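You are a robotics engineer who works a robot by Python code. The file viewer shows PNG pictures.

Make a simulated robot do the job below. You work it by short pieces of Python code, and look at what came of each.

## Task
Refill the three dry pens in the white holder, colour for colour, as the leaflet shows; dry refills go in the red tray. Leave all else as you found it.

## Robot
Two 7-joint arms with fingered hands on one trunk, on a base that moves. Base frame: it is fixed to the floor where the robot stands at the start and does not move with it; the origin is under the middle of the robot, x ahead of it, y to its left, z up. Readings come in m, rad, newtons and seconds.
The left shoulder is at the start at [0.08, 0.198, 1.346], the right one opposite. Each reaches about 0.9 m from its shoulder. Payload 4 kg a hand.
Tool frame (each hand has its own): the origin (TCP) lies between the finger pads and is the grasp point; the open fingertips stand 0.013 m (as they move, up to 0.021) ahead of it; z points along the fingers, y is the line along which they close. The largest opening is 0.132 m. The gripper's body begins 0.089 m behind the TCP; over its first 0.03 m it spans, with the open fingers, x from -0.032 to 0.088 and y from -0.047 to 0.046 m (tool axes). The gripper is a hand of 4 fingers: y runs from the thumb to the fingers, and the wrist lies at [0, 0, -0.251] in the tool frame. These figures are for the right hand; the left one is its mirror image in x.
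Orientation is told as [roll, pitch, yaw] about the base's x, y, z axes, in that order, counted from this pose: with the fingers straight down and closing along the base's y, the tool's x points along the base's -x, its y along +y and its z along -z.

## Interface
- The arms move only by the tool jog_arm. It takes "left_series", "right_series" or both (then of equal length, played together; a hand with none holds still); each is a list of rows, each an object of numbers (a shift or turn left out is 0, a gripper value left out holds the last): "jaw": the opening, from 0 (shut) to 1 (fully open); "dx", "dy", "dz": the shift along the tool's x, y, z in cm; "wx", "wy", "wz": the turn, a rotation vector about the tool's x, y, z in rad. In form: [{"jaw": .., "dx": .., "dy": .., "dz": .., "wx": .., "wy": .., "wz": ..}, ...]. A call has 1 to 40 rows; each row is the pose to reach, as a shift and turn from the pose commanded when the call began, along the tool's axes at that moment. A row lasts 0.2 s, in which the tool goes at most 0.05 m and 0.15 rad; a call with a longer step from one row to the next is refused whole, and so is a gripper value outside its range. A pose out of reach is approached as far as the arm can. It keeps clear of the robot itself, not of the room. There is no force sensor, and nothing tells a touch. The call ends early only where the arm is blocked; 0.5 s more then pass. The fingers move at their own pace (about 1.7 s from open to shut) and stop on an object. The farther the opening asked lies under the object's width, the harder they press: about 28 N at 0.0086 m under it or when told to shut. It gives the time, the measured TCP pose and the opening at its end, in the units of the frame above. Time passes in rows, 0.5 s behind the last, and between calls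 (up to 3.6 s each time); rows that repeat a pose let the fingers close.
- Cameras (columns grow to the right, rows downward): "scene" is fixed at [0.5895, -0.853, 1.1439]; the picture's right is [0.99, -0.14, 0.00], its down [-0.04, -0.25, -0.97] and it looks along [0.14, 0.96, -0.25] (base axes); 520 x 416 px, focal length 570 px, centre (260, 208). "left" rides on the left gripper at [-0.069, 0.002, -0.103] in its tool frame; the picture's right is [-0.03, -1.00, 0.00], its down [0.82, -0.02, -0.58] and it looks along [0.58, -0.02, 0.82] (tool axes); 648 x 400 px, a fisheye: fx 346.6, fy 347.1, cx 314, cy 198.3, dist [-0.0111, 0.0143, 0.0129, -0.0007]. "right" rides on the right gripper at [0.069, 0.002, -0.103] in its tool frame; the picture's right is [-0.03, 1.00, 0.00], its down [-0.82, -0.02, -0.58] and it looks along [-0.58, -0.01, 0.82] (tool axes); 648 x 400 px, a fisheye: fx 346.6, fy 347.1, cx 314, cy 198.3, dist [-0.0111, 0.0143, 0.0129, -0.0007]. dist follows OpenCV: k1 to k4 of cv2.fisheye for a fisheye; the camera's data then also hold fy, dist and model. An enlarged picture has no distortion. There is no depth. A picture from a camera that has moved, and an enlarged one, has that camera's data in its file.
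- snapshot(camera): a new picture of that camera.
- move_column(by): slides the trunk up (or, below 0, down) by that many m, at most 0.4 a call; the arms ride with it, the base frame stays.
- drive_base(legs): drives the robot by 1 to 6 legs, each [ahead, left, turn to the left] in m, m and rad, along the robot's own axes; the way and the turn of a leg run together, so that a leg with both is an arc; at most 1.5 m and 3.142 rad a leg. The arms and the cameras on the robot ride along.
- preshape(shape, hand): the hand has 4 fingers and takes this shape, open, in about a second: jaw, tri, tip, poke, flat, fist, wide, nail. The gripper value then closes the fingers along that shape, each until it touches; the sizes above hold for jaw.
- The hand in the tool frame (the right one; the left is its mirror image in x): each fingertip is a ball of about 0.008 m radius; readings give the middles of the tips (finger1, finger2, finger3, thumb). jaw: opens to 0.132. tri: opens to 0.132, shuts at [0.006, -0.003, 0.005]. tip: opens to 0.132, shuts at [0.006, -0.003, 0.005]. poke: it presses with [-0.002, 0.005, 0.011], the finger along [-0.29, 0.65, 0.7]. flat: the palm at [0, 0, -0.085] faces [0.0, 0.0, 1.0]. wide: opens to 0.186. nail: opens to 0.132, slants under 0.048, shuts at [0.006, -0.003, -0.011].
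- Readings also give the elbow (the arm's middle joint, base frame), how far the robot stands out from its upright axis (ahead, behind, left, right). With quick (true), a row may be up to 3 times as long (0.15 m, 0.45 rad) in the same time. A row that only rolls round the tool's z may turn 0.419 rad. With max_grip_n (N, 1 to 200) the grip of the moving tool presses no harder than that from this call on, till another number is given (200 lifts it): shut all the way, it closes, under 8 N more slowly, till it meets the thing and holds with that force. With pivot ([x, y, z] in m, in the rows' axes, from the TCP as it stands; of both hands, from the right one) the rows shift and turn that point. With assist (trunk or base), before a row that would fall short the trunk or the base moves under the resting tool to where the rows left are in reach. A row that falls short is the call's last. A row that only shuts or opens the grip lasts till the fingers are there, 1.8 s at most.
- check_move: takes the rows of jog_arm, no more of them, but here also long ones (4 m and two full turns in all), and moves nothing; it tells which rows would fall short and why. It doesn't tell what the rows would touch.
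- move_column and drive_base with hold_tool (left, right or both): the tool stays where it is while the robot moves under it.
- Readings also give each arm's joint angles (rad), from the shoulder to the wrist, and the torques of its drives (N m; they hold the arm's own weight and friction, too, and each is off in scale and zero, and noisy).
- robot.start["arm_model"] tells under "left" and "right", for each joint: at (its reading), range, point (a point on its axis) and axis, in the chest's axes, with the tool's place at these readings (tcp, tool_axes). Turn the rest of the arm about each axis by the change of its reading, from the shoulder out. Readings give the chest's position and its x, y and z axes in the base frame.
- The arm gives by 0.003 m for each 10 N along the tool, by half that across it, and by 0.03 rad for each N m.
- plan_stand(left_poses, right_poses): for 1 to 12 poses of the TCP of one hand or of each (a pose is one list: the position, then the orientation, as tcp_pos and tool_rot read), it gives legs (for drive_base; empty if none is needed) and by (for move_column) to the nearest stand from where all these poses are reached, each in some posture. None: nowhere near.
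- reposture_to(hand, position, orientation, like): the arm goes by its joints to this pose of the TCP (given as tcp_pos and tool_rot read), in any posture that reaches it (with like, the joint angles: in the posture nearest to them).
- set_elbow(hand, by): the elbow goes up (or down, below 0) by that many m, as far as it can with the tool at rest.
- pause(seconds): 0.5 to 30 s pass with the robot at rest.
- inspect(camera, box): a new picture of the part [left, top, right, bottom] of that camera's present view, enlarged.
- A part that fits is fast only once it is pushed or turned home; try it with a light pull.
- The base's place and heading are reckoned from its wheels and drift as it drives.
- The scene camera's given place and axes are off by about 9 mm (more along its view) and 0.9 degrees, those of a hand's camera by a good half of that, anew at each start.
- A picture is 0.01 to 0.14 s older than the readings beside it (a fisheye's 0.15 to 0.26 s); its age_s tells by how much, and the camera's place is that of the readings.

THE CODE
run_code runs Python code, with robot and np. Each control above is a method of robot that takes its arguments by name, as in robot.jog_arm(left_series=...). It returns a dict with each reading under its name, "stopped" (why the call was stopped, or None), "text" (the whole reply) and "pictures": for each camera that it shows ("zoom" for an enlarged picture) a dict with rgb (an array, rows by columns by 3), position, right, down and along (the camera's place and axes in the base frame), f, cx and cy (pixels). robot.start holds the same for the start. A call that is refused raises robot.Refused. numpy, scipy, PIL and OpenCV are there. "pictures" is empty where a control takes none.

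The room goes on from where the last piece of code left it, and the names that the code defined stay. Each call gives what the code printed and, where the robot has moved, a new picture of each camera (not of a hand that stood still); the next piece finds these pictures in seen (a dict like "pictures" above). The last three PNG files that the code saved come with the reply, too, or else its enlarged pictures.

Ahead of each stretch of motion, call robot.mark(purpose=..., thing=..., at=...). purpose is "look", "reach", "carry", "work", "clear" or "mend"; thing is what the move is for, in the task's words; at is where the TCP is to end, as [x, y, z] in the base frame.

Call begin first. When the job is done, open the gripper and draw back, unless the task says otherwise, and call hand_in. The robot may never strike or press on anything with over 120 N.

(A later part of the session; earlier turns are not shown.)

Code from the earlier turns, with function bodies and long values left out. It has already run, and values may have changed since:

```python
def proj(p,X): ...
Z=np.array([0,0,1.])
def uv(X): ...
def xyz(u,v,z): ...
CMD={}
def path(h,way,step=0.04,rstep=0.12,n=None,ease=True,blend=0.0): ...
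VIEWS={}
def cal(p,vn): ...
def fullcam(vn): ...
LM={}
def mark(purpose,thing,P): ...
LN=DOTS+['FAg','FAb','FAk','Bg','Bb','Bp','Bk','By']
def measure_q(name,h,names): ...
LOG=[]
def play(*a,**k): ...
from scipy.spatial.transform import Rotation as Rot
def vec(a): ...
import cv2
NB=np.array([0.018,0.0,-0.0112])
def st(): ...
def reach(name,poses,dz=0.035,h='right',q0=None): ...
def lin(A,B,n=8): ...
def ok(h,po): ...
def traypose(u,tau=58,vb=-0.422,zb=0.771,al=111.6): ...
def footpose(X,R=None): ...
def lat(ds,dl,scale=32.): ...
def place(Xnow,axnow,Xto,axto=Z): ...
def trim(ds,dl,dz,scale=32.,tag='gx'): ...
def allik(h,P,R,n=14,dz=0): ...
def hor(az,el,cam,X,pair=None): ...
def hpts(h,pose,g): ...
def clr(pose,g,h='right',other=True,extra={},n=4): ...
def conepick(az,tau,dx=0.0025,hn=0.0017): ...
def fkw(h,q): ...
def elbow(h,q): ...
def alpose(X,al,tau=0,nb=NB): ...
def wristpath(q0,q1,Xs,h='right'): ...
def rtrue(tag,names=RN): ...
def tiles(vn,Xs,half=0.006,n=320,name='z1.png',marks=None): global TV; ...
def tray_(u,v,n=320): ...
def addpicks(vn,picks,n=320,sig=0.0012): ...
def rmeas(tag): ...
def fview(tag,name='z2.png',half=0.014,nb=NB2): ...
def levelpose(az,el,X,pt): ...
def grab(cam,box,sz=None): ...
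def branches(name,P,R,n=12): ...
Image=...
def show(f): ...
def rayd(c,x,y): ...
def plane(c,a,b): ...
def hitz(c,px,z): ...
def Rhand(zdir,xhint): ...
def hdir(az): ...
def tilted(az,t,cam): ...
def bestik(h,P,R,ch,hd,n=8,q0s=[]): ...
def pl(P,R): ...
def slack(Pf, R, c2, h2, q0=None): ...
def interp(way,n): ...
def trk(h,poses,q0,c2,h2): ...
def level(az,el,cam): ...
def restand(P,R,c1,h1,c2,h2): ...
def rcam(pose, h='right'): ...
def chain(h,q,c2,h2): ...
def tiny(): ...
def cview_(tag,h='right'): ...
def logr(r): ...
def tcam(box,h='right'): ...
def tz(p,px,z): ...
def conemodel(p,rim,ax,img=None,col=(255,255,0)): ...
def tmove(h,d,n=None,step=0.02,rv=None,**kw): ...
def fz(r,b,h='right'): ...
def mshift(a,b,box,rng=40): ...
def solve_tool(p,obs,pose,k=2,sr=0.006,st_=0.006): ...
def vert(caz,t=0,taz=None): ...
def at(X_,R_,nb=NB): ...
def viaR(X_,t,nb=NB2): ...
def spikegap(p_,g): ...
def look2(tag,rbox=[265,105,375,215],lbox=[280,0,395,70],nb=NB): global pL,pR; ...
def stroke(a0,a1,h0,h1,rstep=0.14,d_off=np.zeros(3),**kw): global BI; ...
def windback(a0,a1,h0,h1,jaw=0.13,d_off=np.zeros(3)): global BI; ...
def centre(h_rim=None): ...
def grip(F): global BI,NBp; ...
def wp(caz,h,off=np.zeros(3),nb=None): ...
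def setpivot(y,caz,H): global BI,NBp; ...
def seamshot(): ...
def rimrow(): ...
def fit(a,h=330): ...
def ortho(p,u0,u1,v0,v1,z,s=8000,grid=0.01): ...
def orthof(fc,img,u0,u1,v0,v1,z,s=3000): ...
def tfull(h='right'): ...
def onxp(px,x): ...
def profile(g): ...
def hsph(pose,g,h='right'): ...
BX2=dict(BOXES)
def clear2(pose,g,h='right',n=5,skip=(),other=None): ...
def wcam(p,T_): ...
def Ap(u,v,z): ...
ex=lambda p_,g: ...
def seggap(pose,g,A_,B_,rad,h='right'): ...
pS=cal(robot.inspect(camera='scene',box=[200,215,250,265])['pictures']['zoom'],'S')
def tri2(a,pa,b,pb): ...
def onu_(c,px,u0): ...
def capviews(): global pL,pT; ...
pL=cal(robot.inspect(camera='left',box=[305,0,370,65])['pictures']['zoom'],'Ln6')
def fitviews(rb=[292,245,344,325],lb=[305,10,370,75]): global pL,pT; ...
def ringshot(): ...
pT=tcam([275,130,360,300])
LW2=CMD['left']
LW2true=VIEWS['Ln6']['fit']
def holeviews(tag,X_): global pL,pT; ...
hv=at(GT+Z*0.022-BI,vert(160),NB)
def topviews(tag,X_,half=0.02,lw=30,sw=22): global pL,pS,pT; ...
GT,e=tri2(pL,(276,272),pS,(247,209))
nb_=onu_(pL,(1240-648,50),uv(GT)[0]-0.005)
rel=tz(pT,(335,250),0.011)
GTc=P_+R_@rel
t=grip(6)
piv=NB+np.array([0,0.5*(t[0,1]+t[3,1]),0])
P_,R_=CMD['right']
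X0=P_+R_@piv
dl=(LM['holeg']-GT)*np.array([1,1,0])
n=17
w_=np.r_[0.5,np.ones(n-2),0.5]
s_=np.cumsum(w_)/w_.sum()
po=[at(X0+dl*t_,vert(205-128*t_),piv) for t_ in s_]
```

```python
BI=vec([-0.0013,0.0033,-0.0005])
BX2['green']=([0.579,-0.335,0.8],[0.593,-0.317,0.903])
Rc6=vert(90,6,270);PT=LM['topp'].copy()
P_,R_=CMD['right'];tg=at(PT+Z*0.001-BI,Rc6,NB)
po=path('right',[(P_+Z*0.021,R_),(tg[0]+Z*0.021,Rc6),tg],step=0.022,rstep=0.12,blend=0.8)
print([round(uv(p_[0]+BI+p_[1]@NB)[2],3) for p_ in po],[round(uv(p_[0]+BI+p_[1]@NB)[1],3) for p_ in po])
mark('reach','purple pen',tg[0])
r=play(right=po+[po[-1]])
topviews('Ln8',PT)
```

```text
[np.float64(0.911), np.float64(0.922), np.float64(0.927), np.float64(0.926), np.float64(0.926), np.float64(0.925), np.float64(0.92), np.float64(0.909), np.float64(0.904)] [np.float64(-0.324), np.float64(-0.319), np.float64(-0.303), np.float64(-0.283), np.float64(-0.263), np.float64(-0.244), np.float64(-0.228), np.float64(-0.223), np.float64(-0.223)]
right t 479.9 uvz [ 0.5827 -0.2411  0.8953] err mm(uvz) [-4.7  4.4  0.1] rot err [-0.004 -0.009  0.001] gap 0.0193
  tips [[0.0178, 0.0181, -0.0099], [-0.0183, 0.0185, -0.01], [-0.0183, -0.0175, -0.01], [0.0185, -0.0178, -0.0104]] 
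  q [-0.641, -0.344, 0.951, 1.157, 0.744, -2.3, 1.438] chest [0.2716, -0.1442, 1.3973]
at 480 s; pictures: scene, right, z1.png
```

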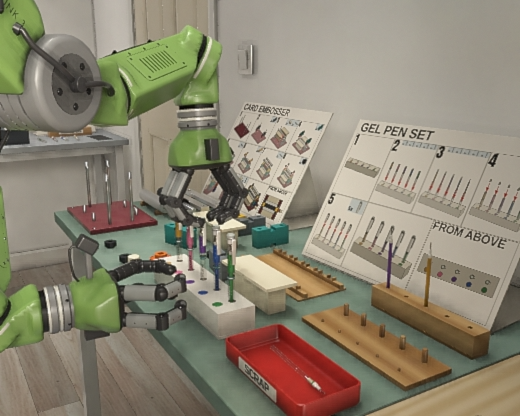

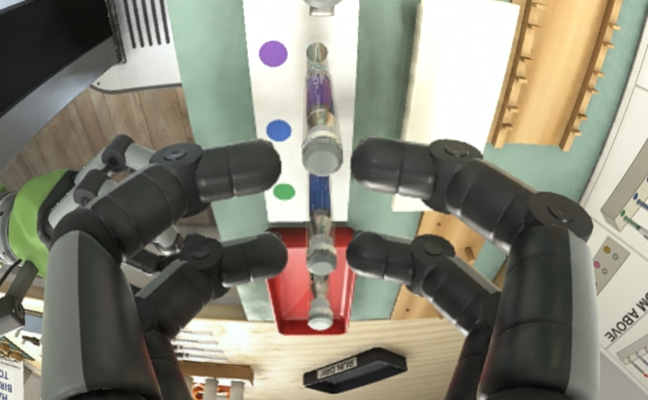

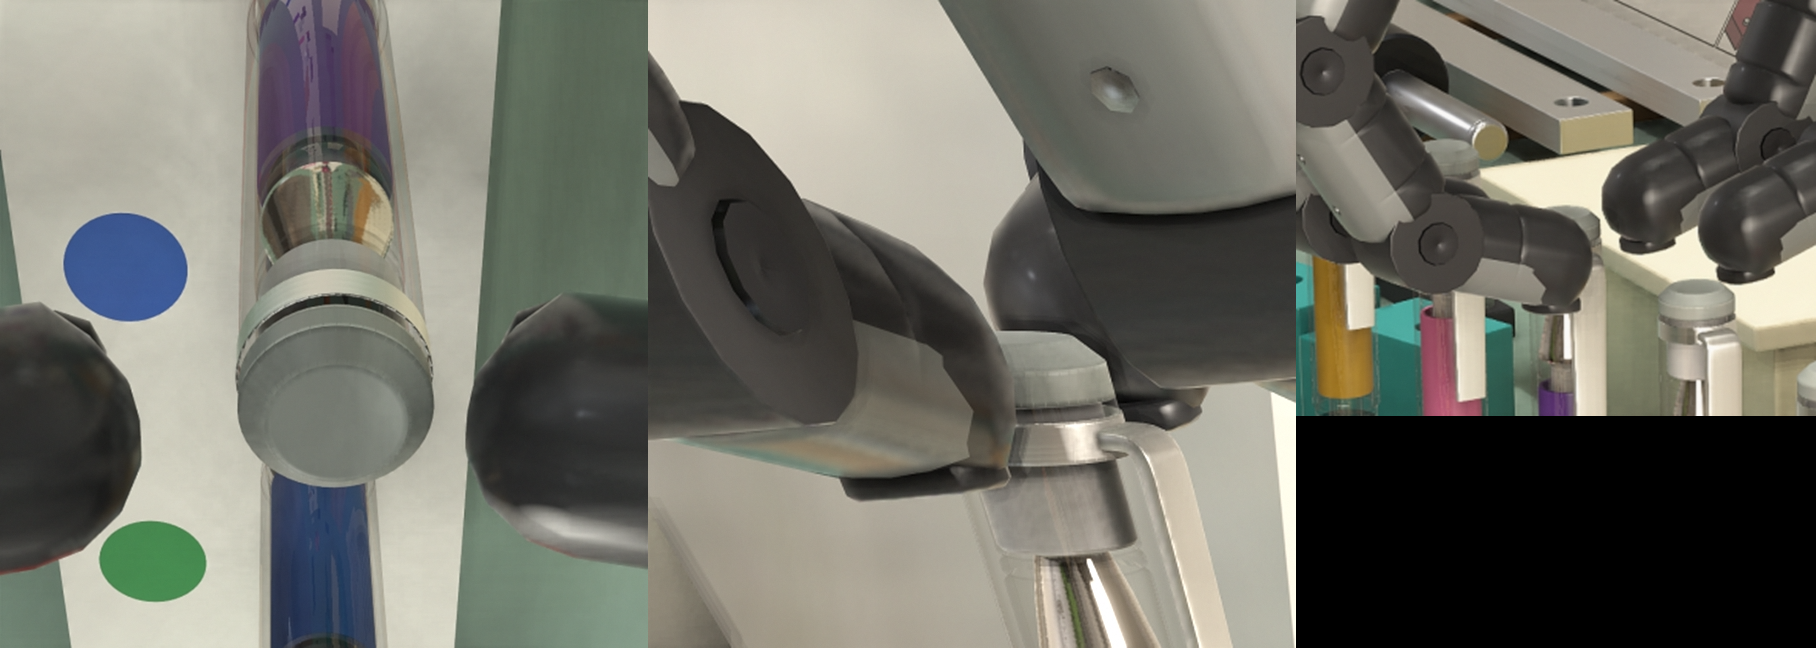

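```python
r=tmove('right',[1.3,1.6,0],n=1,quiet=True)
pT0=tcam([255,80,385,210]);print(tz(pT0,(304,440),-0.0115)*1000)
t=grip(7);b=dict(LOG[-1])
pT1=tcam([255,80,385,210])
P_,R_=CMD['right']
mark('carry','purple pen',at(xyz(0.563,-0.334,0.9376),Rc6)[0])
r=play(right=[(P_+Z*d/1000,R_) for d in (2,7,15,24,33,39,41,41)]);print(fz(LOG[-1],b))
pT2=tcam([255,40,385,210])
Image.fromarray(np.hstack([pT0['rgb'][:,100:520],pT1['rgb'][:,100:520],pT2['rgb'][:,100:520]])).save('z1.png')
```

```text
[ 18.1036   0.0241 -11.5   ]
tips [[18.2, 10.2, -10.4], [-16.9, 5.8, -11.8], [-17.7, -5.8, -11.7], [18.4, -13.8, -10.9]]
right t 483.9 uvz [ 0.5858 -0.2401  0.9351] err mm(uvz) [-3.2  4.1 -0.9] rot err [-0.001 -0.008  0.   ] gap 0.0044
  tips [[0.0182, 0.0102, -0.0104], [-0.0169, 0.0058, -0.0118], [-0.0177, -0.0058, -0.0117], [0.0188, -0.0132, -0.0117]] 
  q [-0.639, -0.38, 1.096, 1.129, 0.841, -2.442, 1.527] chest [0.2716, -0.1442, 1.3973]
[-0.3   0.8   0.53 -0.03 -0.01 -0.05  0.05]
at 484 s; pictures: scene, right, z1.png
```

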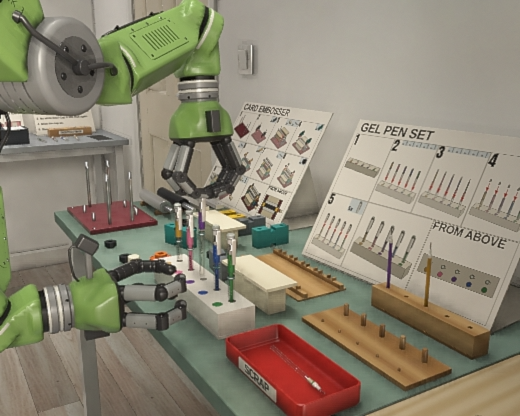

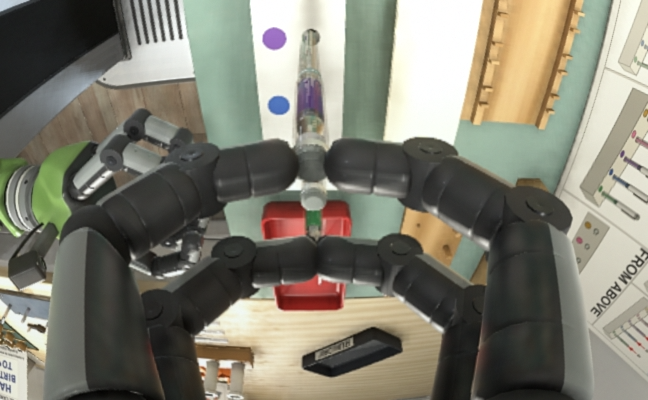

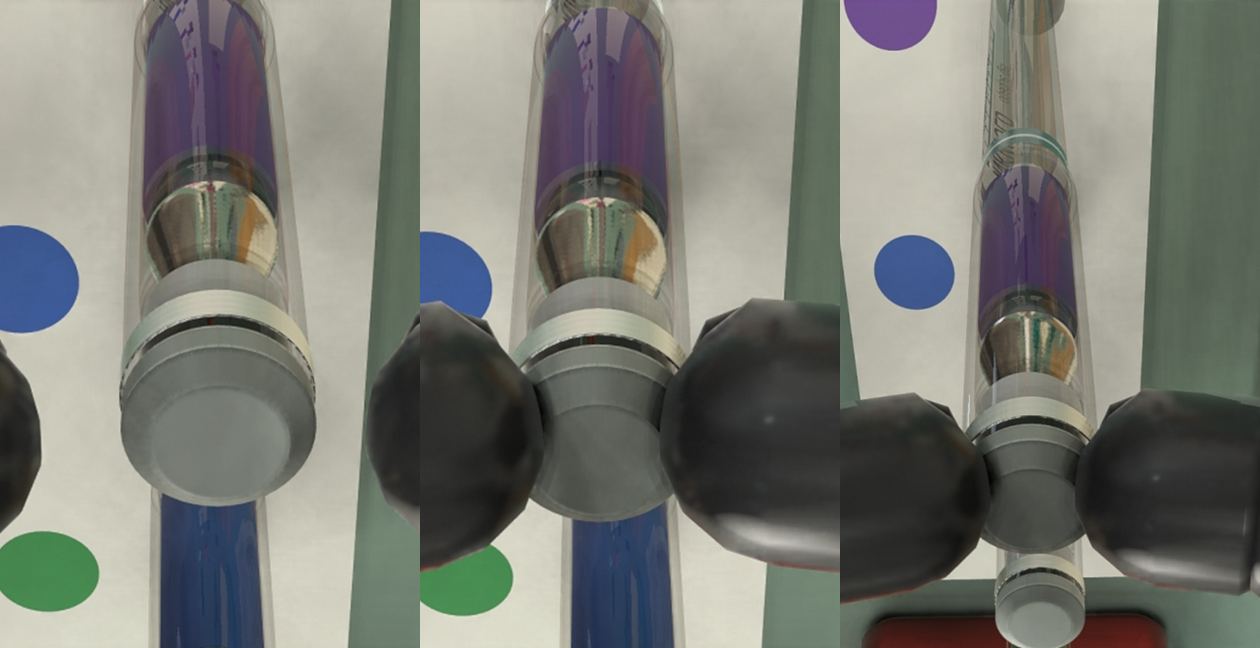

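```python
def penviews(tag,X_,hl=0.075):
    global pL,pS
    measure_q(tag,'left',LN);VIEWS[tag]['use']=False
    fc_=fullcam(tag);q=np.array([proj(fc_,X_+Z*d) for d in (-0.008,0.14)])
    pL=cal(robot.inspect(camera='left',box=[int(q[:,0].min())-20,max(0,int(q[1,1])),int(q[:,0].max())+20,int(q[0,1])+4])['pictures']['zoom'],tag)
    q=np.array([proj(fullcam('S'),X_+Z*d) for d in (-0.008,0.145)])
    pS=cal(robot.inspect(camera='scene',box=[int(q[:,0].min())-20,int(q[1,1]),int(q[:,0].max())+20,int(q[0,1])])['pictures']['zoom'],'S')
    Image.fromarray(np.hstack([fit(pL['rgb'],832),fit(pS['rgb'],832)])).save('z1.png')
def pts2(pairs):
    out=[]
    for a,b_ in pairs:
        X_,e=tri2(pL,(a[0]*648/832,a[1]*648/832),pS,((b_[0]-832)/2,b_[1]/2));print(uv(X_),e);out.append(X_)
    return out
penviews('Ln8',LM['holep'])
```

```text
at 484 s; pictures: z1.png
```

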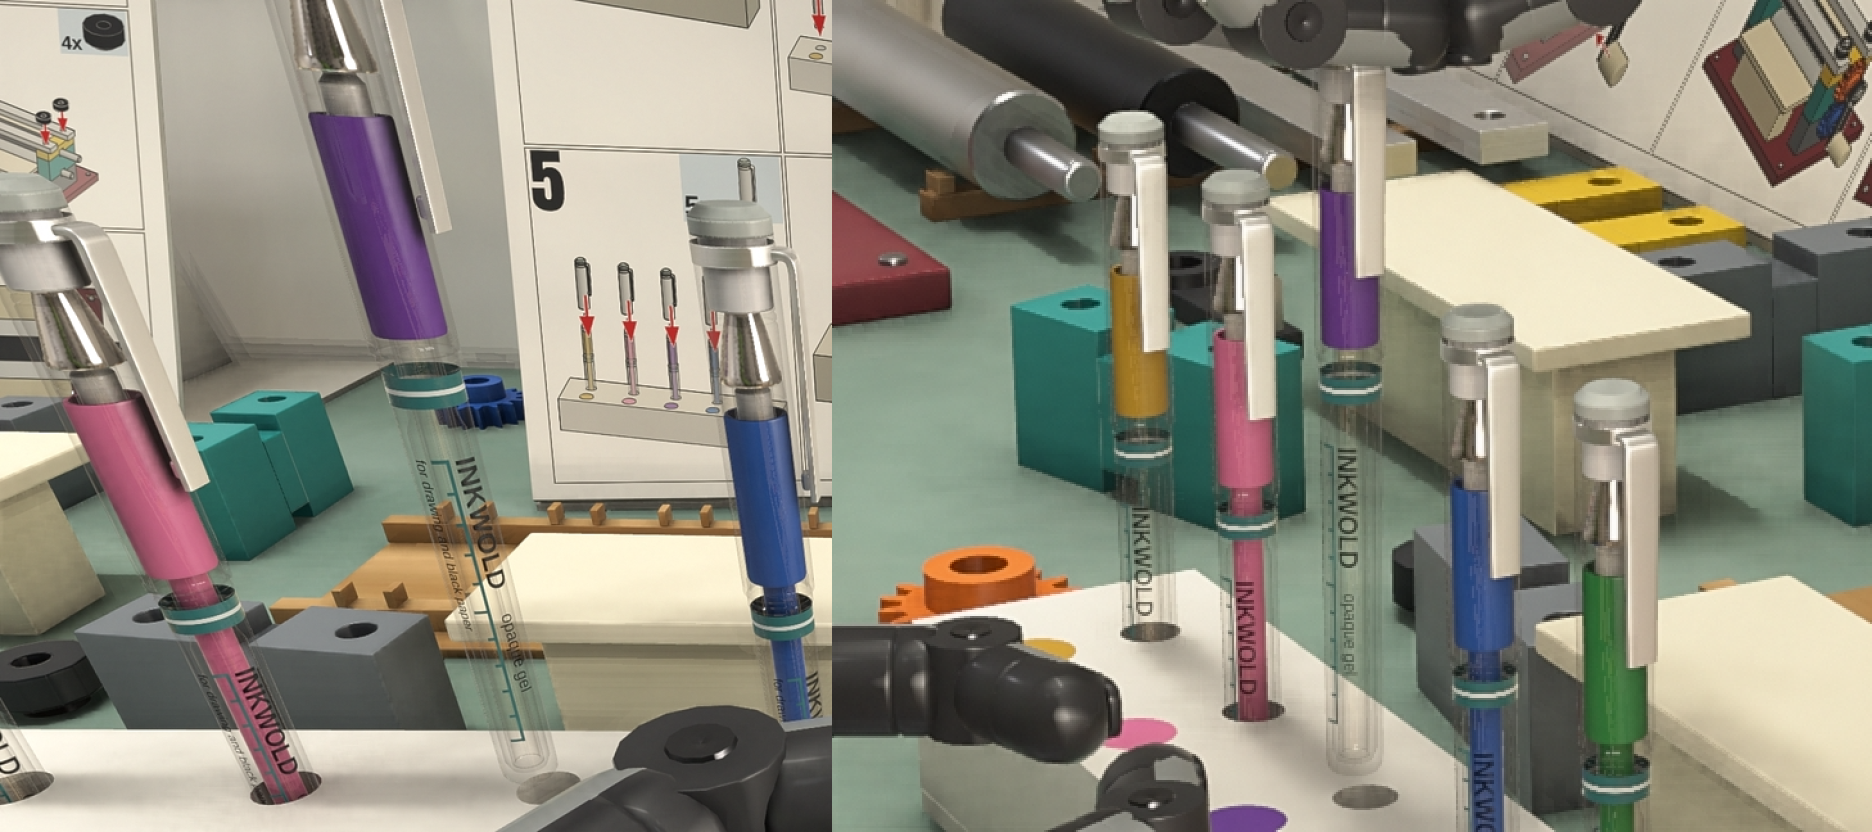

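```python
ftp,rgp,stp=pts2([((530,760),(1355,755)),((424,381),(1350,380)),((353,114),(1350,190))])
axn=(stp-ftp)/np.linalg.norm(stp-ftp);print(uv(axn))
P_,R_=CMD['right'];F0=ftp-BI;FOOT_T=R_.T@(F0-P_)
R2=Rot.align_vectors([Z],[axn])[0].as_matrix()@R_
WF=xyz(0.563,-0.334,0.8006)
zf=ftp[2]
way=[at(xyz(0.562,-0.232,zf+0.001)-BI,R2,FOOT_T),at(xyz(0.5615,-0.325,zf+0.001)-BI,R2,FOOT_T),at(xyz(0.563,-0.334,zf)-BI,R2,FOOT_T)]
po=path('right',way,step=0.016,blend=0.7)
po+=[(po[-1][0]-Z*d/1000,R2) for d in (1.5,3.5,4.6,4.6)]
print([uv(p_[0]+BI+p_[1]@FOOT_T).round(3).tolist() for p_ in po])
b=dict(LOG[-1]);r=play(right=po);print(fz(LOG[-1],b))
penviews('Ln8',WF)
```

```text
[ 0.5849 -0.2218  0.8079] 0.3
[ 0.5855 -0.2231  0.878 ] 0.14
[ 0.5858 -0.2243  0.913 ] 0.63
[ 0.0089 -0.0236  0.9997]
[[0.581, -0.223, 0.808], [0.571, -0.228, 0.808], [0.563, -0.239, 0.809], [0.562, -0.255, 0.809], [0.562, -0.271, 0.809], [0.562, -0.286, 0.809], [0.562, -0.302, 0.809], [0.562, -0.318, 0.809], [0.562, -0.33, 0.808], [0.563, -0.334, 0.808], [0.563, -0.334, 0.806], [0.563, -0.334, 0.804], [0.563, -0.334, 0.803], [0.563, -0.334, 0.803]]
right t 487.1 uvz [ 0.5625 -0.3498  0.9339] err mm(uvz) [-3.5  3.5  2. ] rot err [-0.003 -0.005  0.003] gap 0.004
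  tips [[0.0182, 0.0102, -0.0104], [-0.0169, 0.0058, -0.0118], [-0.0177, -0.0058, -0.0117], [0.0188, -0.0132, -0.0117]] 
  q [-0.41, -0.634, 1.068, 1.443, 0.819, -2.464, 1.302] chest [0.2716, -0.1445, 1.3977]
[ 0.3  -4.51 -1.35  0.71 -0.16  0.1  -0.05]
at 487 s; pictures: scene, right, z1.png
```

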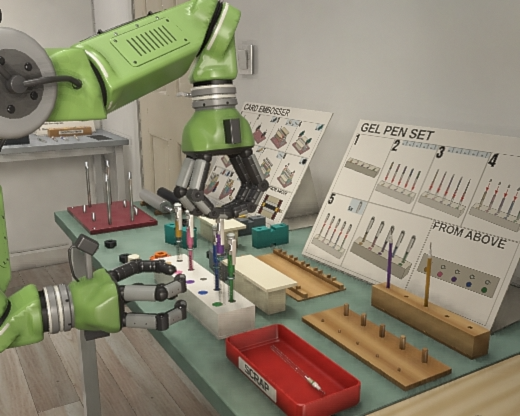

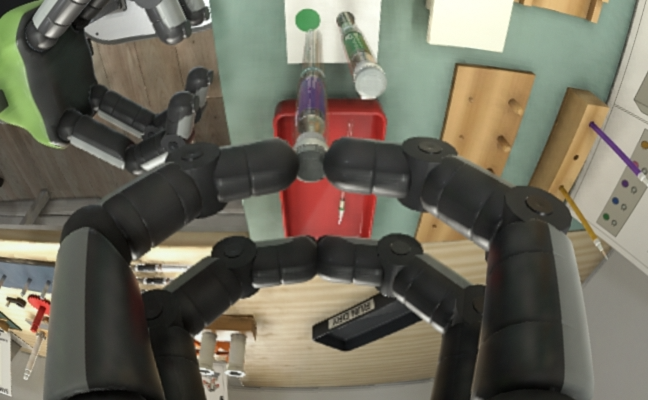

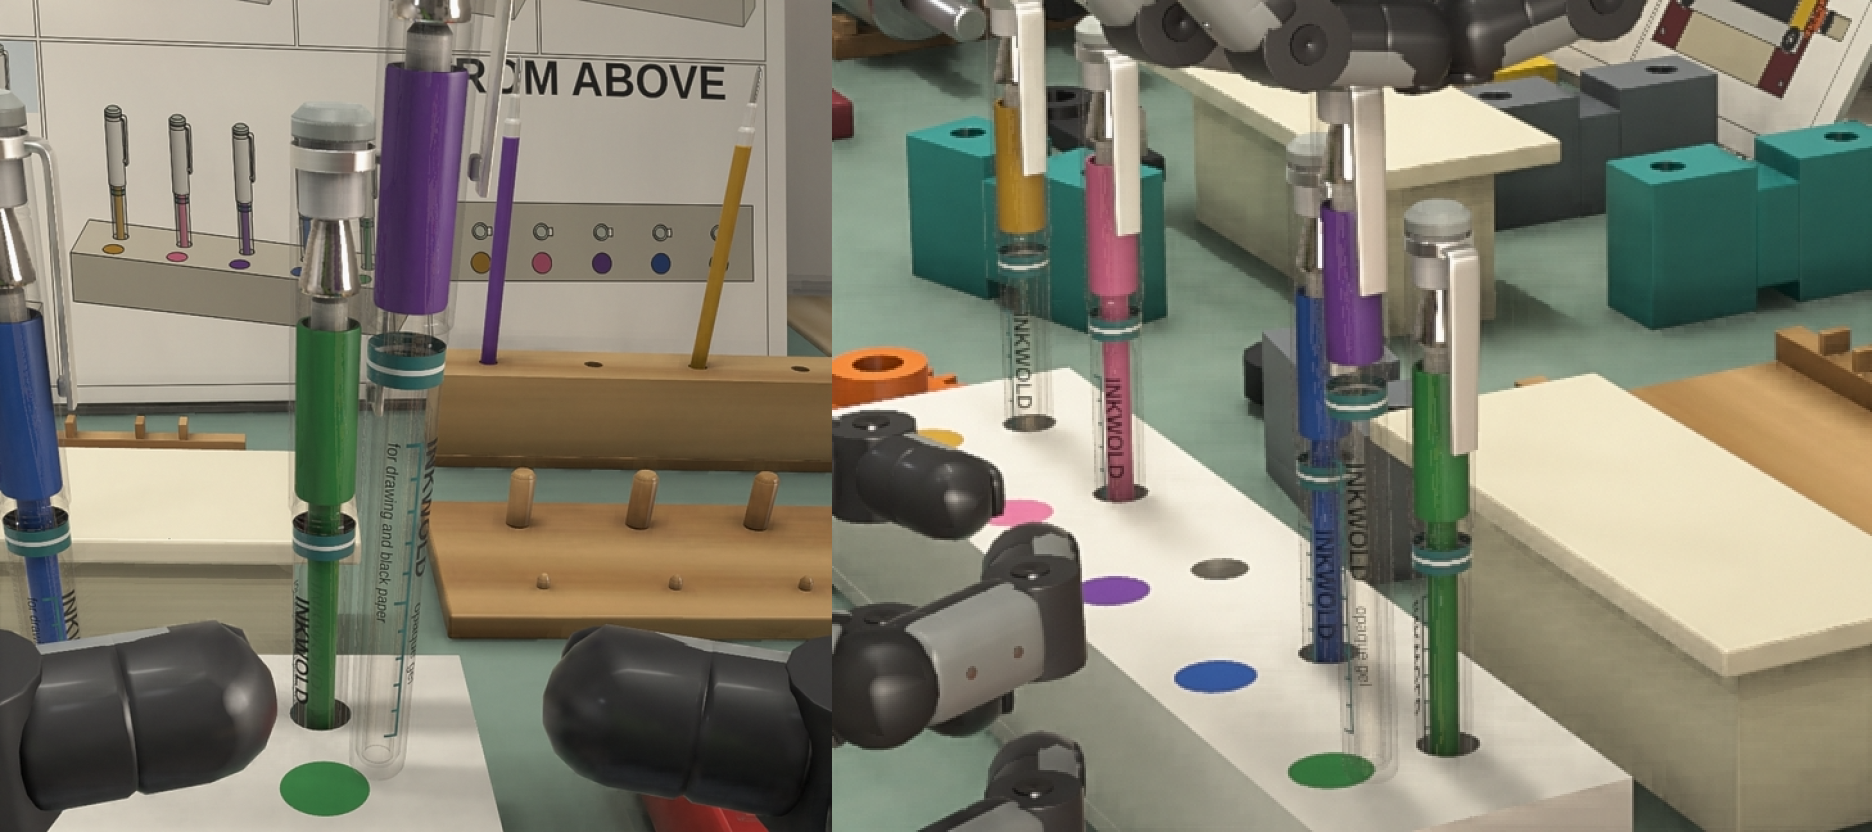

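```python
tiny()
ftp,rgp,stp=pts2([((377,755),(1368,760)),((406,356),(1357,395)),((428,66),(1353,205))])
axn=(stp-ftp)/np.linalg.norm(stp-ftp);print(uv(axn))
print('green top',uv(tri2(pL,(334*648/832,108*648/832),pS,((1437-832)/2,207/2))[0]))
print('left x axis',uv(LW2true[1][:,0]),'z axis',uv(LW2true[1][:,2]))
```

```text
[ 0.5647 -0.3322  0.8055] 0.15
[ 0.5636 -0.333   0.8754] 0.69
[ 0.5631 -0.3336  0.9106] 1.04
[-0.0149 -0.0132  0.9998]
green top [ 0.5849 -0.323   0.9036]
left x axis [-0.0068 -0.0118 -0.9999] z axis [ 0.9981 -0.0607 -0.006 ]
at 487 s; pictures: z0.png
```

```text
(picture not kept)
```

```python
P_,R_=CMD['right']
d1=vec([0.0027,0.003,0])
por=[(P_-Z*0.0012,R_),(P_-Z*0.0022,R_),(P_-Z*0.0022,R_),(P_-Z*0.0022+d1*0.5,R_)]+[(P_-Z*0.0022+d1,R_)]*7
LW3=(LW2[0]+vec([-0.0024,-0.0017,0]),LW2[1])
pol=path('left',[LW3],n=10);pol+=[pol[-1]]
mark('reach','purple pen barrel',LW3[0])
b=dict(LOG[-1]);r=play(left=pol,right=por);print(fz(LOG[-1],b))
def cageviews(tag):
    global pL,pS
    measure_q(tag,'left',LN);VIEWS[tag]['use']=False;print('left true',uv(VIEWS[tag]['fit'][0]))
    pL=cal(robot.inspect(camera='left',box=[265,20,400,320])['pictures']['zoom'],tag)
    pS=cal(robot.inspect(camera='scene',box=[195,215,255,315])['pictures']['zoom'],'S')
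    Image.fromarray(np.hstack([fit(pL['rgb'],832)[:,200:640],fit(pS['rgb'],832)[:,250:800]])).save('z1.png')
def pts3(pairs):
    out=[]
    for a,b_ in pairs:
        X_,e=tri2(pL,((a[0]+200)*648/832,a[1]*648/832),pS,((b_[0]-440+250)/2,b_[1]/2));out.append(X_)
    return out
cageviews('Lp0')
```

```text
left t 489.3 uvz [ 0.5719 -0.3315  0.8439] err mm(uvz) [ 0.4  5.3 -0.9] rot err [ 0.003 -0.003  0.006] gap 0.0262
  tips [[-0.0181, 0.021, -0.0112], [0.0185, 0.0211, -0.0098], [0.0175, -0.0207, -0.011], [-0.0192, -0.0212, -0.0103]] 
  q [-1.415, -0.002, 0.264, 0.567, 0.915, 1.707, 0.244] chest [0.2715, -0.1445, 1.3977]
right t 489.3 uvz [ 0.5654 -0.3477  0.9312] err mm(uvz) [-3.3  2.6  1.5] rot err [ 0.002 -0.006  0.   ] gap 0.004
  tips [[0.0182, 0.0102, -0.0104], [-0.0169, 0.0058, -0.0118], [-0.0177, -0.0058, -0.0117], [0.0188, -0.0132, -0.0117]] 
  q [-0.414, -0.618, 1.061, 1.431, 0.813, -2.452, 1.297] chest [0.2715, -0.1445, 1.3977]
[ 0.   -0.24 -1.42 -1.73  0.14 -0.02  0.02]
left true [ 0.5718 -0.3327  0.8465]
at 489 s; pictures: scene, right, left, z1.png
```

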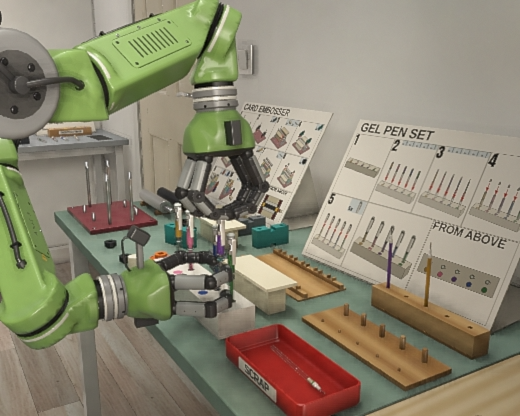

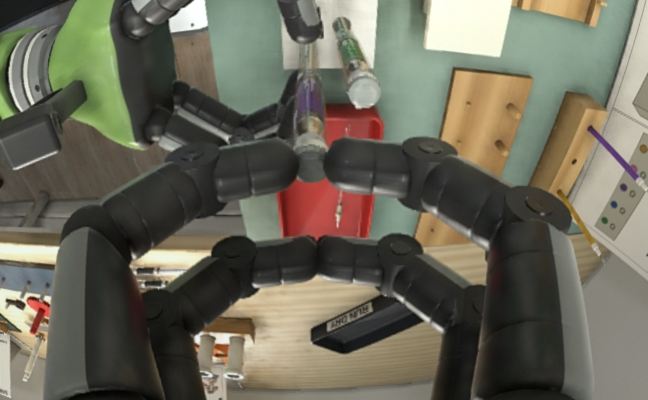

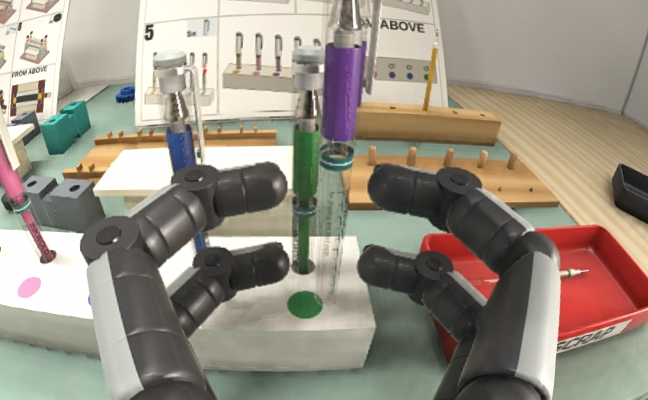

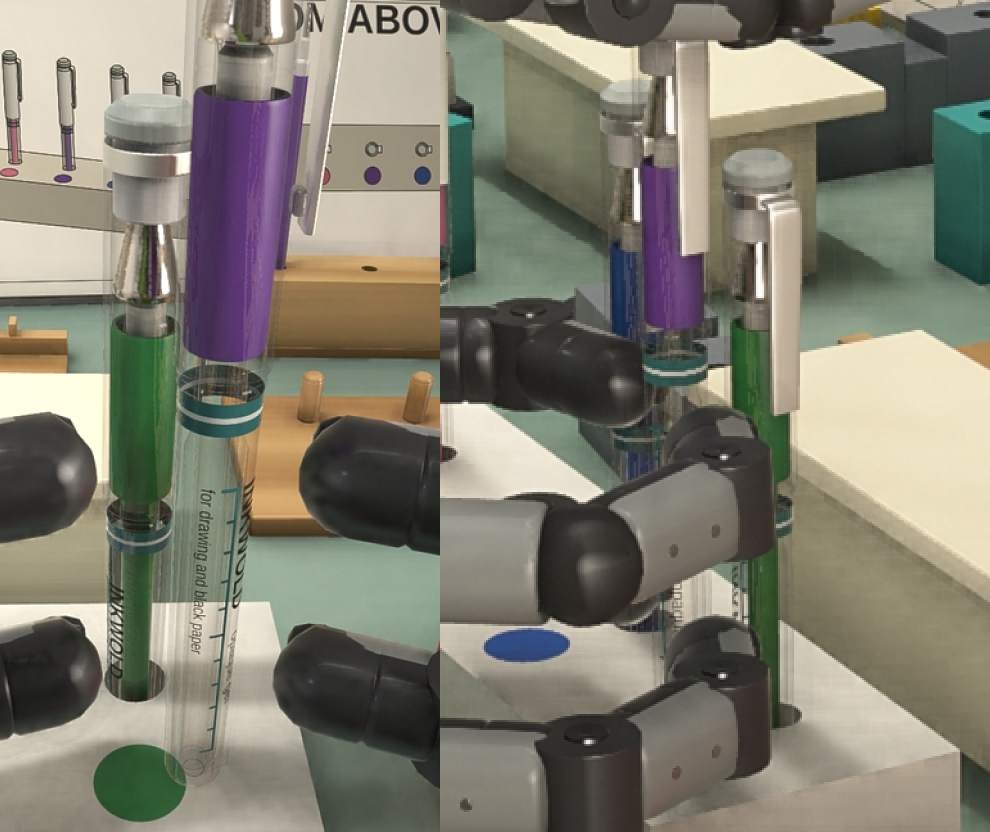

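```python
tiny()
def inleft(tag,Xs):
    F_=VIEWS[tag]['fit']
    for X_ in Xs: print(uv(X_).round(4),'tool',(F_[1].T@(X_-F_[0])*1000).round(1))
rgp,stp=pts3([((221,401),(675,362)),((243,93),(673,160))])
ftp=hitz(pL,((193+200)*648/832,765*648/832),0.8038)
inleft('Lp0',[stp,rgp,ftp])
print('green at its stable state');inleft('Ln6',[xyz(0.5678,-0.3292,0.9104),xyz(0.5678,-0.3297,0.8741)])
```

```text
[ 0.5637 -0.3339  0.91  ] tool [-63.4  -2.4  -8.6]
[ 0.5634 -0.3342  0.8745] tool [-27.9  -2.3  -8.5]
[ 0.5633 -0.3347  0.8038] tool [42.8 -2.  -8. ]
green at its stable state
[ 0.5678 -0.3292  0.9104] tool [-64.1  -0.1  -8.6]
[ 0.5678 -0.3297  0.8741] tool [-27.8  -0.2  -8.3]
at 489 s; pictures: z0.png
```

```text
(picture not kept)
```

```python
r=tmove('left',[0,-1.7,0.2],n=2,quiet=True)
measure_q('Lp1','left',LN);VIEWS['Lp1']['use']=False;inleft('Lp1',[stp,rgp,ftp])
yy=(VIEWS['Lp1']['fit'][1].T@(rgp-VIEWS['Lp1']['fit'][0]))[1]
assert abs(yy)<0.0013
r=play(left=[CMD['left']]*4,ljaw=0.0,max_grip_n=20)
cageviews('Lp2')
```

```text
[ 0.5637 -0.3339  0.91  ] tool [-63.3  -0.5  -9.9]
[ 0.5634 -0.3342  0.8745] tool [-27.7  -0.6  -9.9]
[ 0.5633 -0.3347  0.8038] tool [43.  -0.6 -9.3]
left t 492.0 uvz [ 0.5721 -0.3306  0.8437] err mm(uvz) [ 0.6  7.9 -1.1] rot err [ 0.002 -0.003  0.002] gap 0.006
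  tips [[-0.0181, 0.0081, -0.0123], [0.018, 0.0099, -0.0119], [0.0178, -0.0106, -0.0116], [-0.0193, -0.011, -0.0125]] 
  q [-1.414, 0.003, 0.26, 0.564, 0.915, 1.705, 0.251] chest [0.2713, -0.1444, 1.3977]
left true [ 0.5731 -0.335   0.8461]
at 492 s; pictures: scene, left, z1.png
```

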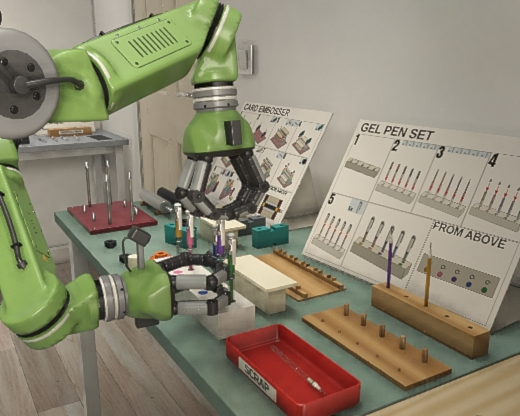

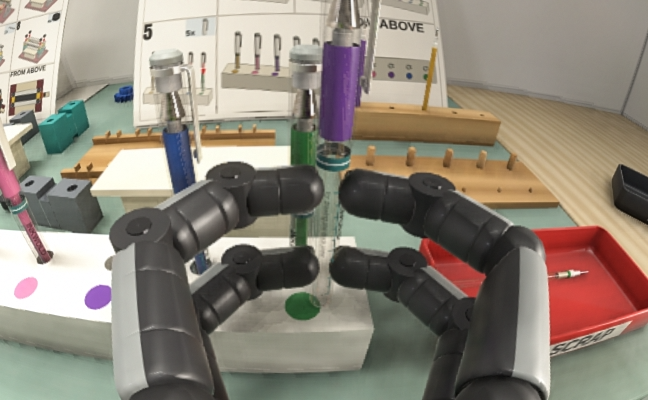

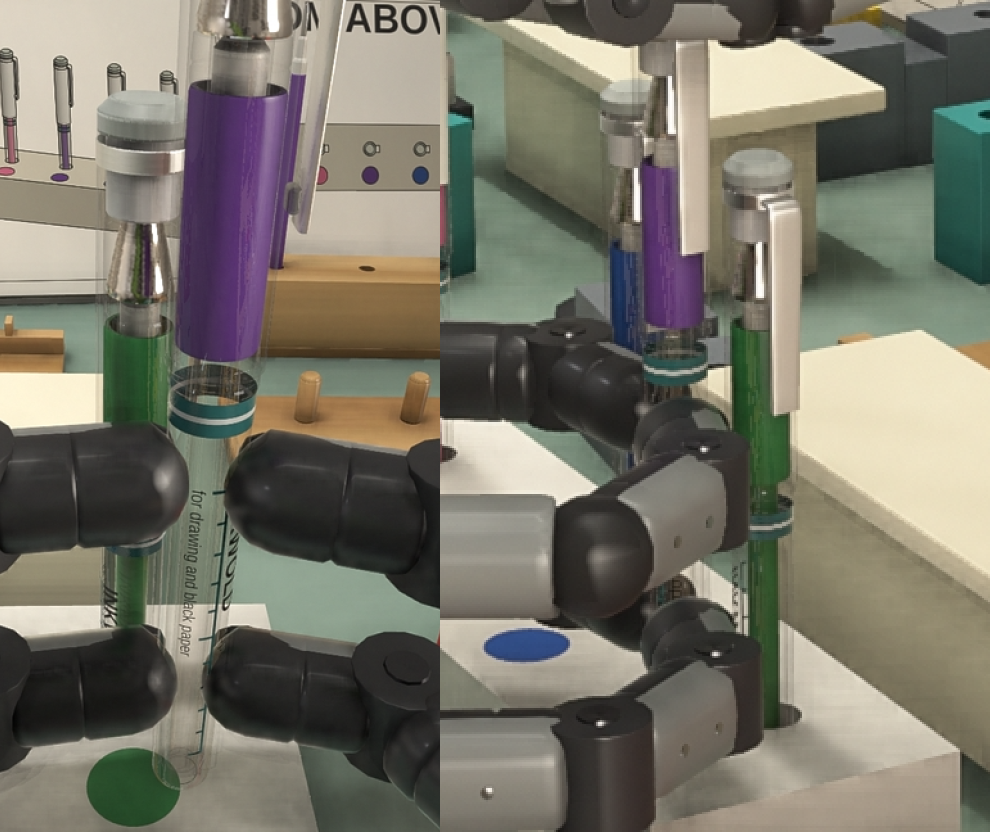

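```python
import inspect as _i
print({k:np.round(uv(v),4) for k,v in LM.items()})
print(LN)
```

```text
{'dotg': array([ 0.5618, -0.3227,  0.8006]), 'dotb': array([ 0.562 , -0.273 ,  0.8007]), 'dotp': array([ 0.5622, -0.2231,  0.8007]), 'dotk': array([ 0.5623, -0.1733,  0.8006]), 'doty': array([ 0.5625, -0.1234,  0.8007]), 'r4': array([ 0.825 , -0.5127,  0.7957]), 'r5': array([ 0.8248, -0.5522,  0.7957]), 'FAk': array([ 0.9029, -0.4262,  0.8139]), 'FAp': array([ 0.9053, -0.4522,  0.8139]), 'FAb': array([ 0.9077, -0.4784,  0.8139]), 'FAg': array([ 0.91  , -0.5045,  0.8139]), 'ry': array([ 0.8254, -0.473 ,  0.7956]), 'By': array([ 0.8891, -0.2512,  0.8179]), 'Bk': array([ 0.8902, -0.2758,  0.8154]), 'Bp': array([ 0.891 , -0.3005,  0.813 ]), 'Bg': array([ 0.8925, -0.35  ,  0.8082]), 'tp': array([ 0.8253, -0.3936,  0.8934]), 'tg': array([ 0.8254, -0.4332,  0.8933]), 'holeg': array([ 0.5856, -0.3228,  0.8006]), 'holeb': array([ 0.5859, -0.2729,  0.8006]), 'holep': array([ 0.5862, -0.2232,  0.8006]), 'holek': array([ 0.5864, -0.1732,  0.8007]), 'holey': array([ 0.5864, -0.1232,  0.8007]), 'topg': array([ 0.5859, -0.3227,  0.903 ]), 'topb': array([ 0.586, -0.273,  0.903]), 'topp': array([ 0.5861, -0.2231,  0.9029]), 'topk': array([ 0.5862, -0.1734,  0.9029]), 'topy': array([ 0.5865, -0.1231,  0.9028]), 'cFR': array([ 0.548 , -0.3527,  0.8004]), 'cBR': array([ 0.6072, -0.3527,  0.8009]), 'cFRb': array([ 0.5481, -0.3527,  0.7613]), 'cFL': array([ 0.5488, -0.0937,  0.8008]), 'gear': array([ 0.5938, -0.0091,  0.7788]), 'rp': array([ 0.8256, -0.3935,  0.7957]), 'rg': array([ 0.8255, -0.4332,  0.7957]), 'ty': array([ 0.8253, -0.4729,  0.893 ]), 'peg1': array([ 0.7427, -0.3928,  0.7862]), 'peg5': array([ 0.7424, -0.5514,  0.7861]), 'pin1': array([ 0.6992, -0.3929,  0.7723]), 'pin2':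 array([ 0.6994, -0.4325,  0.7717]), 'pin5': array([ 0.6989, -0.5516,  0.7715]), 'gr1': array([ 0.6644, -0.1487,  0.7966]), 'gr2': array([ 0.6724, -0.0954,  0.7964]), 'teal': array([0.6757, 0.0437, 0.8012]), 'w2': array([ 0.689 , -0.0439,  0.7745]), 'Bb': array([ 0.892 , -0.3253,  0.8105]), 'cBL': array([ 0.6083, -0.094 ,  0.8007]), 'w1': array([ 0.6213, -0.0639,  0.7748]), 'peg2': array([ 0.7432, -0.4325,  0.7862]), 'peg3': array([ 0.743 , -0.4723,  0.7862]), 'pin3': array([ 0.6995, -0.4723,  0.7714]), 'bc': array([ 0.6815, -0.5812,  0.7676]), 'bc1': array([ 0.6825, -0.3632,  0.7676]), 'pin1b': array([ 0.6992, -0.3929,  0.7676]), 'pin2b': array([ 0.6994, -0.4325,  0.7676]), 'pin3b': array([ 0.6995, -0.4723,  0.7676]), 'pin5b': array([ 0.6989, -0.5516,  0.7676])}
['dotg', 'dotb', 'dotp', 'dotk', 'doty', 'FAg', 'FAb', 'FAk', 'Bg', 'Bb', 'Bp', 'Bk', 'By']
at 492 s; pictures: none, as the robot has not moved
```

```python
cageviews('Lp3')
```

```text
left true [ 0.5733 -0.3319  0.8448]
at 492 s; pictures: z1.png
```

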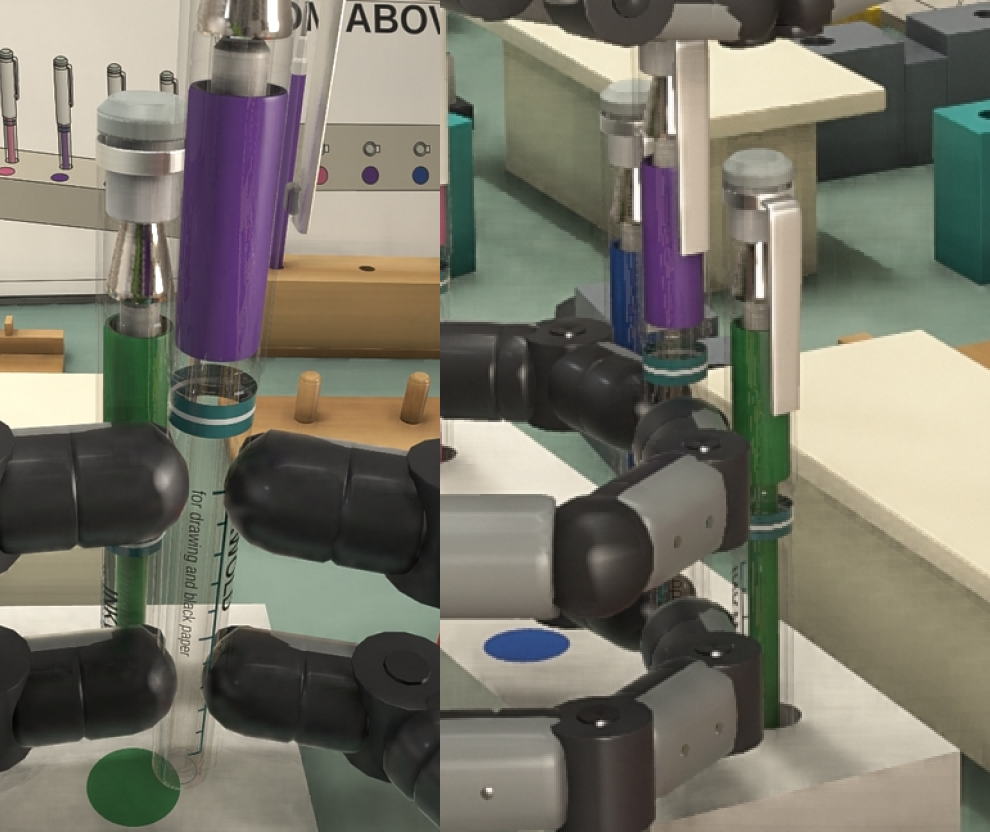

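```python
Xs=pts3([((238,88),(673,160)),((213,405),(675,366))])
inleft('Lp3',Xs)
print(uv(CMD['left'][0]),uv(np.array(LOG[-1]['left_tcp_pos'])),uv(VIEWS['Lp2']['fit'][0]))
for t in ('Lp2','Lp3'):
    print(t,{k:(v if k in('use',) else None) for k,v in VIEWS[t].items()}, list(VIEWS[t]['obs'].keys()) if 'obs' in VIEWS[t] else '')
    print(Rot.from_matrix(CMD['left'][1].T@VIEWS[t]['fit'][1]).as_rotvec())
print(uv(hitz(pL,((183+200)*648/832,772*648/832),0.8035)))
```

```text
[ 0.5646 -0.3321  0.9091] tool [-64.3  -1.7  -9. ]
[ 0.5643 -0.3322  0.8727] tool [-27.9  -1.3  -9.1]
[ 0.5716 -0.3385  0.8448] [ 0.5721 -0.3306  0.8437] [ 0.5731 -0.335   0.8461]
Lp2 {'cam': None, 'pose': None, 'pre': None, 'obs': None, 'tips': None, 'fit': None, 'e': None, 'use': False} ['dotk', 'Bp', 'Bk', 'By']
[-0.0144  0.0042  0.0064]
Lp3 {'cam': None, 'pose': None, 'pre': None, 'obs': None, 'tips': None, 'fit': None, 'e': None, 'use': False} ['dotp', 'dotk', 'FAb', 'Bp', 'Bk', 'By']
[-0.0053 -0.0007  0.0008]
[ 0.5624 -0.332   0.8035]
at 492 s; pictures: none, as the robot has not moved
```

```python
for r in LOG[-8:]:
    print(r['time'],uv(np.array(r['left_tcp_pos'])).round(4),r['left_joint torques'],'|',uv(np.array(r['right_tcp_pos'])).round(4),r['right_joint torques'])
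print(uv(CMD['right'][0]), uv(CMD['right'][0]+CMD['right'][1]@NB))
print([ (np.array(r['left_fingertips'])*1000).round(1).tolist() for r in LOG[-2:]])
print([ (np.array(r['right_fingertips'])*1000).round(1).tolist() for r in LOG[-3:]])
topviews('Lp3b',xyz(0.5646,-0.3321,0.934))
```

```text
480.5 [ 0.5045 -0.3282  0.842 ] [0.72, 6.35, 5.52, 3.52, -0.59, -0.03, 0.02] | [ 0.5855 -0.2393  0.8956] [0.92, 7.42, 10.27, 5.15, -0.01, -0.1, 0.19]
481.6 [ 0.5045 -0.3282  0.842 ] [0.46, 6.04, 5.66, 3.51, -0.56, -0.04, 0.02] | [ 0.5855 -0.2393  0.8957] [0.64, 7.66, 10.26, 5.17, -0.03, -0.07, 0.2]
482.2 [ 0.5044 -0.3282  0.842 ] [0.49, 6.54, 5.8, 3.48, -0.59, -0.07, 0.01] | [ 0.5855 -0.2393  0.8961] [0.98, 6.94, 10.14, 4.89, 0.03, 0.0, 0.16]
483.9 [ 0.5043 -0.3283  0.8421] [0.39, 6.33, 5.64, 3.28, -0.58, -0.02, 0.02] | [ 0.5858 -0.2401  0.9351] [0.68, 7.74, 10.67, 4.86, 0.02, -0.05, 0.21]
487.1 [ 0.5043 -0.3285  0.842 ] [0.43, 6.64, 5.37, 3.29, -0.56, -0.01, -0.03] | [ 0.5625 -0.3498  0.9339] [0.98, 3.23, 9.32, 5.57, -0.14, 0.05, 0.16]
489.3 [ 0.5719 -0.3315  0.8439] [0.74, 7.37, 5.63, 3.46, -0.62, -0.01, 0.04] | [ 0.5654 -0.3477  0.9312] [0.98, 2.99, 7.9, 3.84, 0.0, 0.03, 0.18]
490.0 [ 0.5724 -0.3309  0.8441] [0.45, 7.04, 5.5, 3.43, -0.61, 0.06, 0.02] | [ 0.5654 -0.3477  0.9312] [0.75, 2.78, 8.18, 4.25, -0.03, 0.01, 0.23]
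492.0 [ 0.5721 -0.3306  0.8437] [0.02, 7.48, 5.67, 3.47, -0.58, -0.17, -0.05] | [ 0.5653 -0.3479  0.9313] [0.59, 3.01, 7.94, 3.84, 0.2, 0.12, 0.17]
[ 0.5687 -0.3504  0.9297] [ 0.5686 -0.3311  0.9385]
[[[-18.1, 21.0, -11.2], [18.5, 21.1, -9.8], [17.5, -20.7, -11.0], [-19.2, -21.2, -10.3]], [[-18.1, 8.1, -12.3], [18.0, 9.9, -11.9], [17.8, -10.6, -11.6], [-19.3, -11.0, -12.5]]]
[[[18.2, 10.2, -10.4], [-16.9, 5.8, -11.8], [-17.7, -5.8, -11.7], [18.8, -13.2, -11.7]], [[18.2, 10.2, -10.4], [-16.9, 5.8, -11.8], [-17.7, -5.8, -11.7], [18.8, -13.2, -11.7]], [[18.2, 10.2, -10.4], [-16.9, 5.8, -11.8], [-17.7, -5.8, -11.7], [18.8, -13.2, -11.7]]]
at 492 s; pictures: z1.png
```

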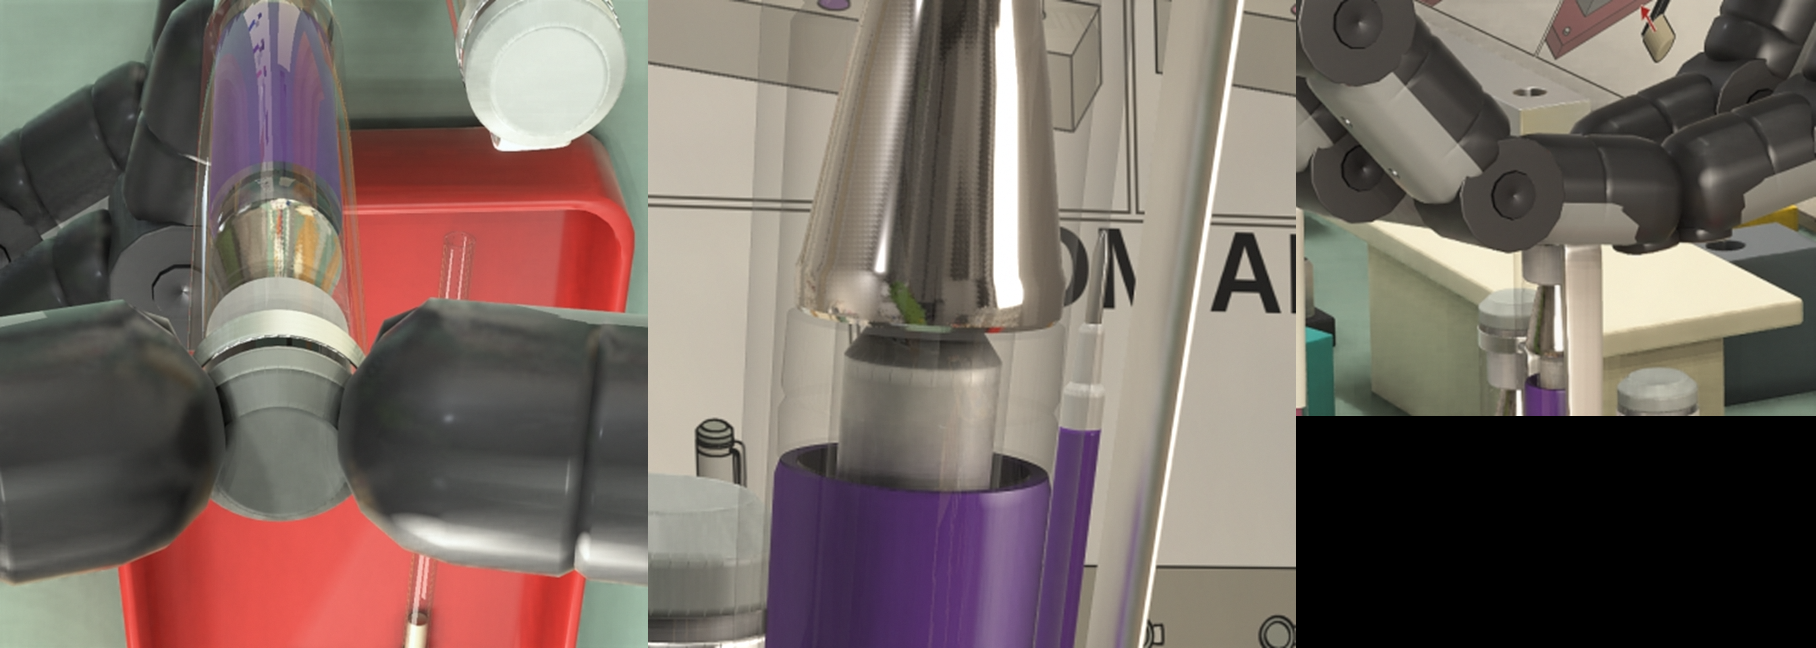

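```python
Xtop=xyz(0.5648,-0.3320,0.9376)
pT2=tcam([255,80,385,210])
big=cv2.resize(pT2['rgb'],None,fx=2,fy=2,interpolation=cv2.INTER_CUBIC)
Image.fromarray(big).save('z1.png')
for z_ in (-0.0122,-0.0112,-0.0102,-0.0092): print(z_,(tz(pT2,(282,447),z_)*1000).round(1))
print(np.array(LOG[-1]['right_tool_rot']), Rot.from_matrix(vert(90).T@CMD['right'][1]).as_rotvec())
```

```text
-0.0122 [ 18.   -1.3 -12.2]
-0.0112 [ 17.5  -1.3 -11.2]
-0.0102 [ 16.9  -1.4 -10.2]
-0.0092 [16.3 -1.4 -9.2]
[ 0.015 -0.131 -1.195] [-0.0089 -0.1283  0.0005]
at 492 s; pictures: z1.png
```

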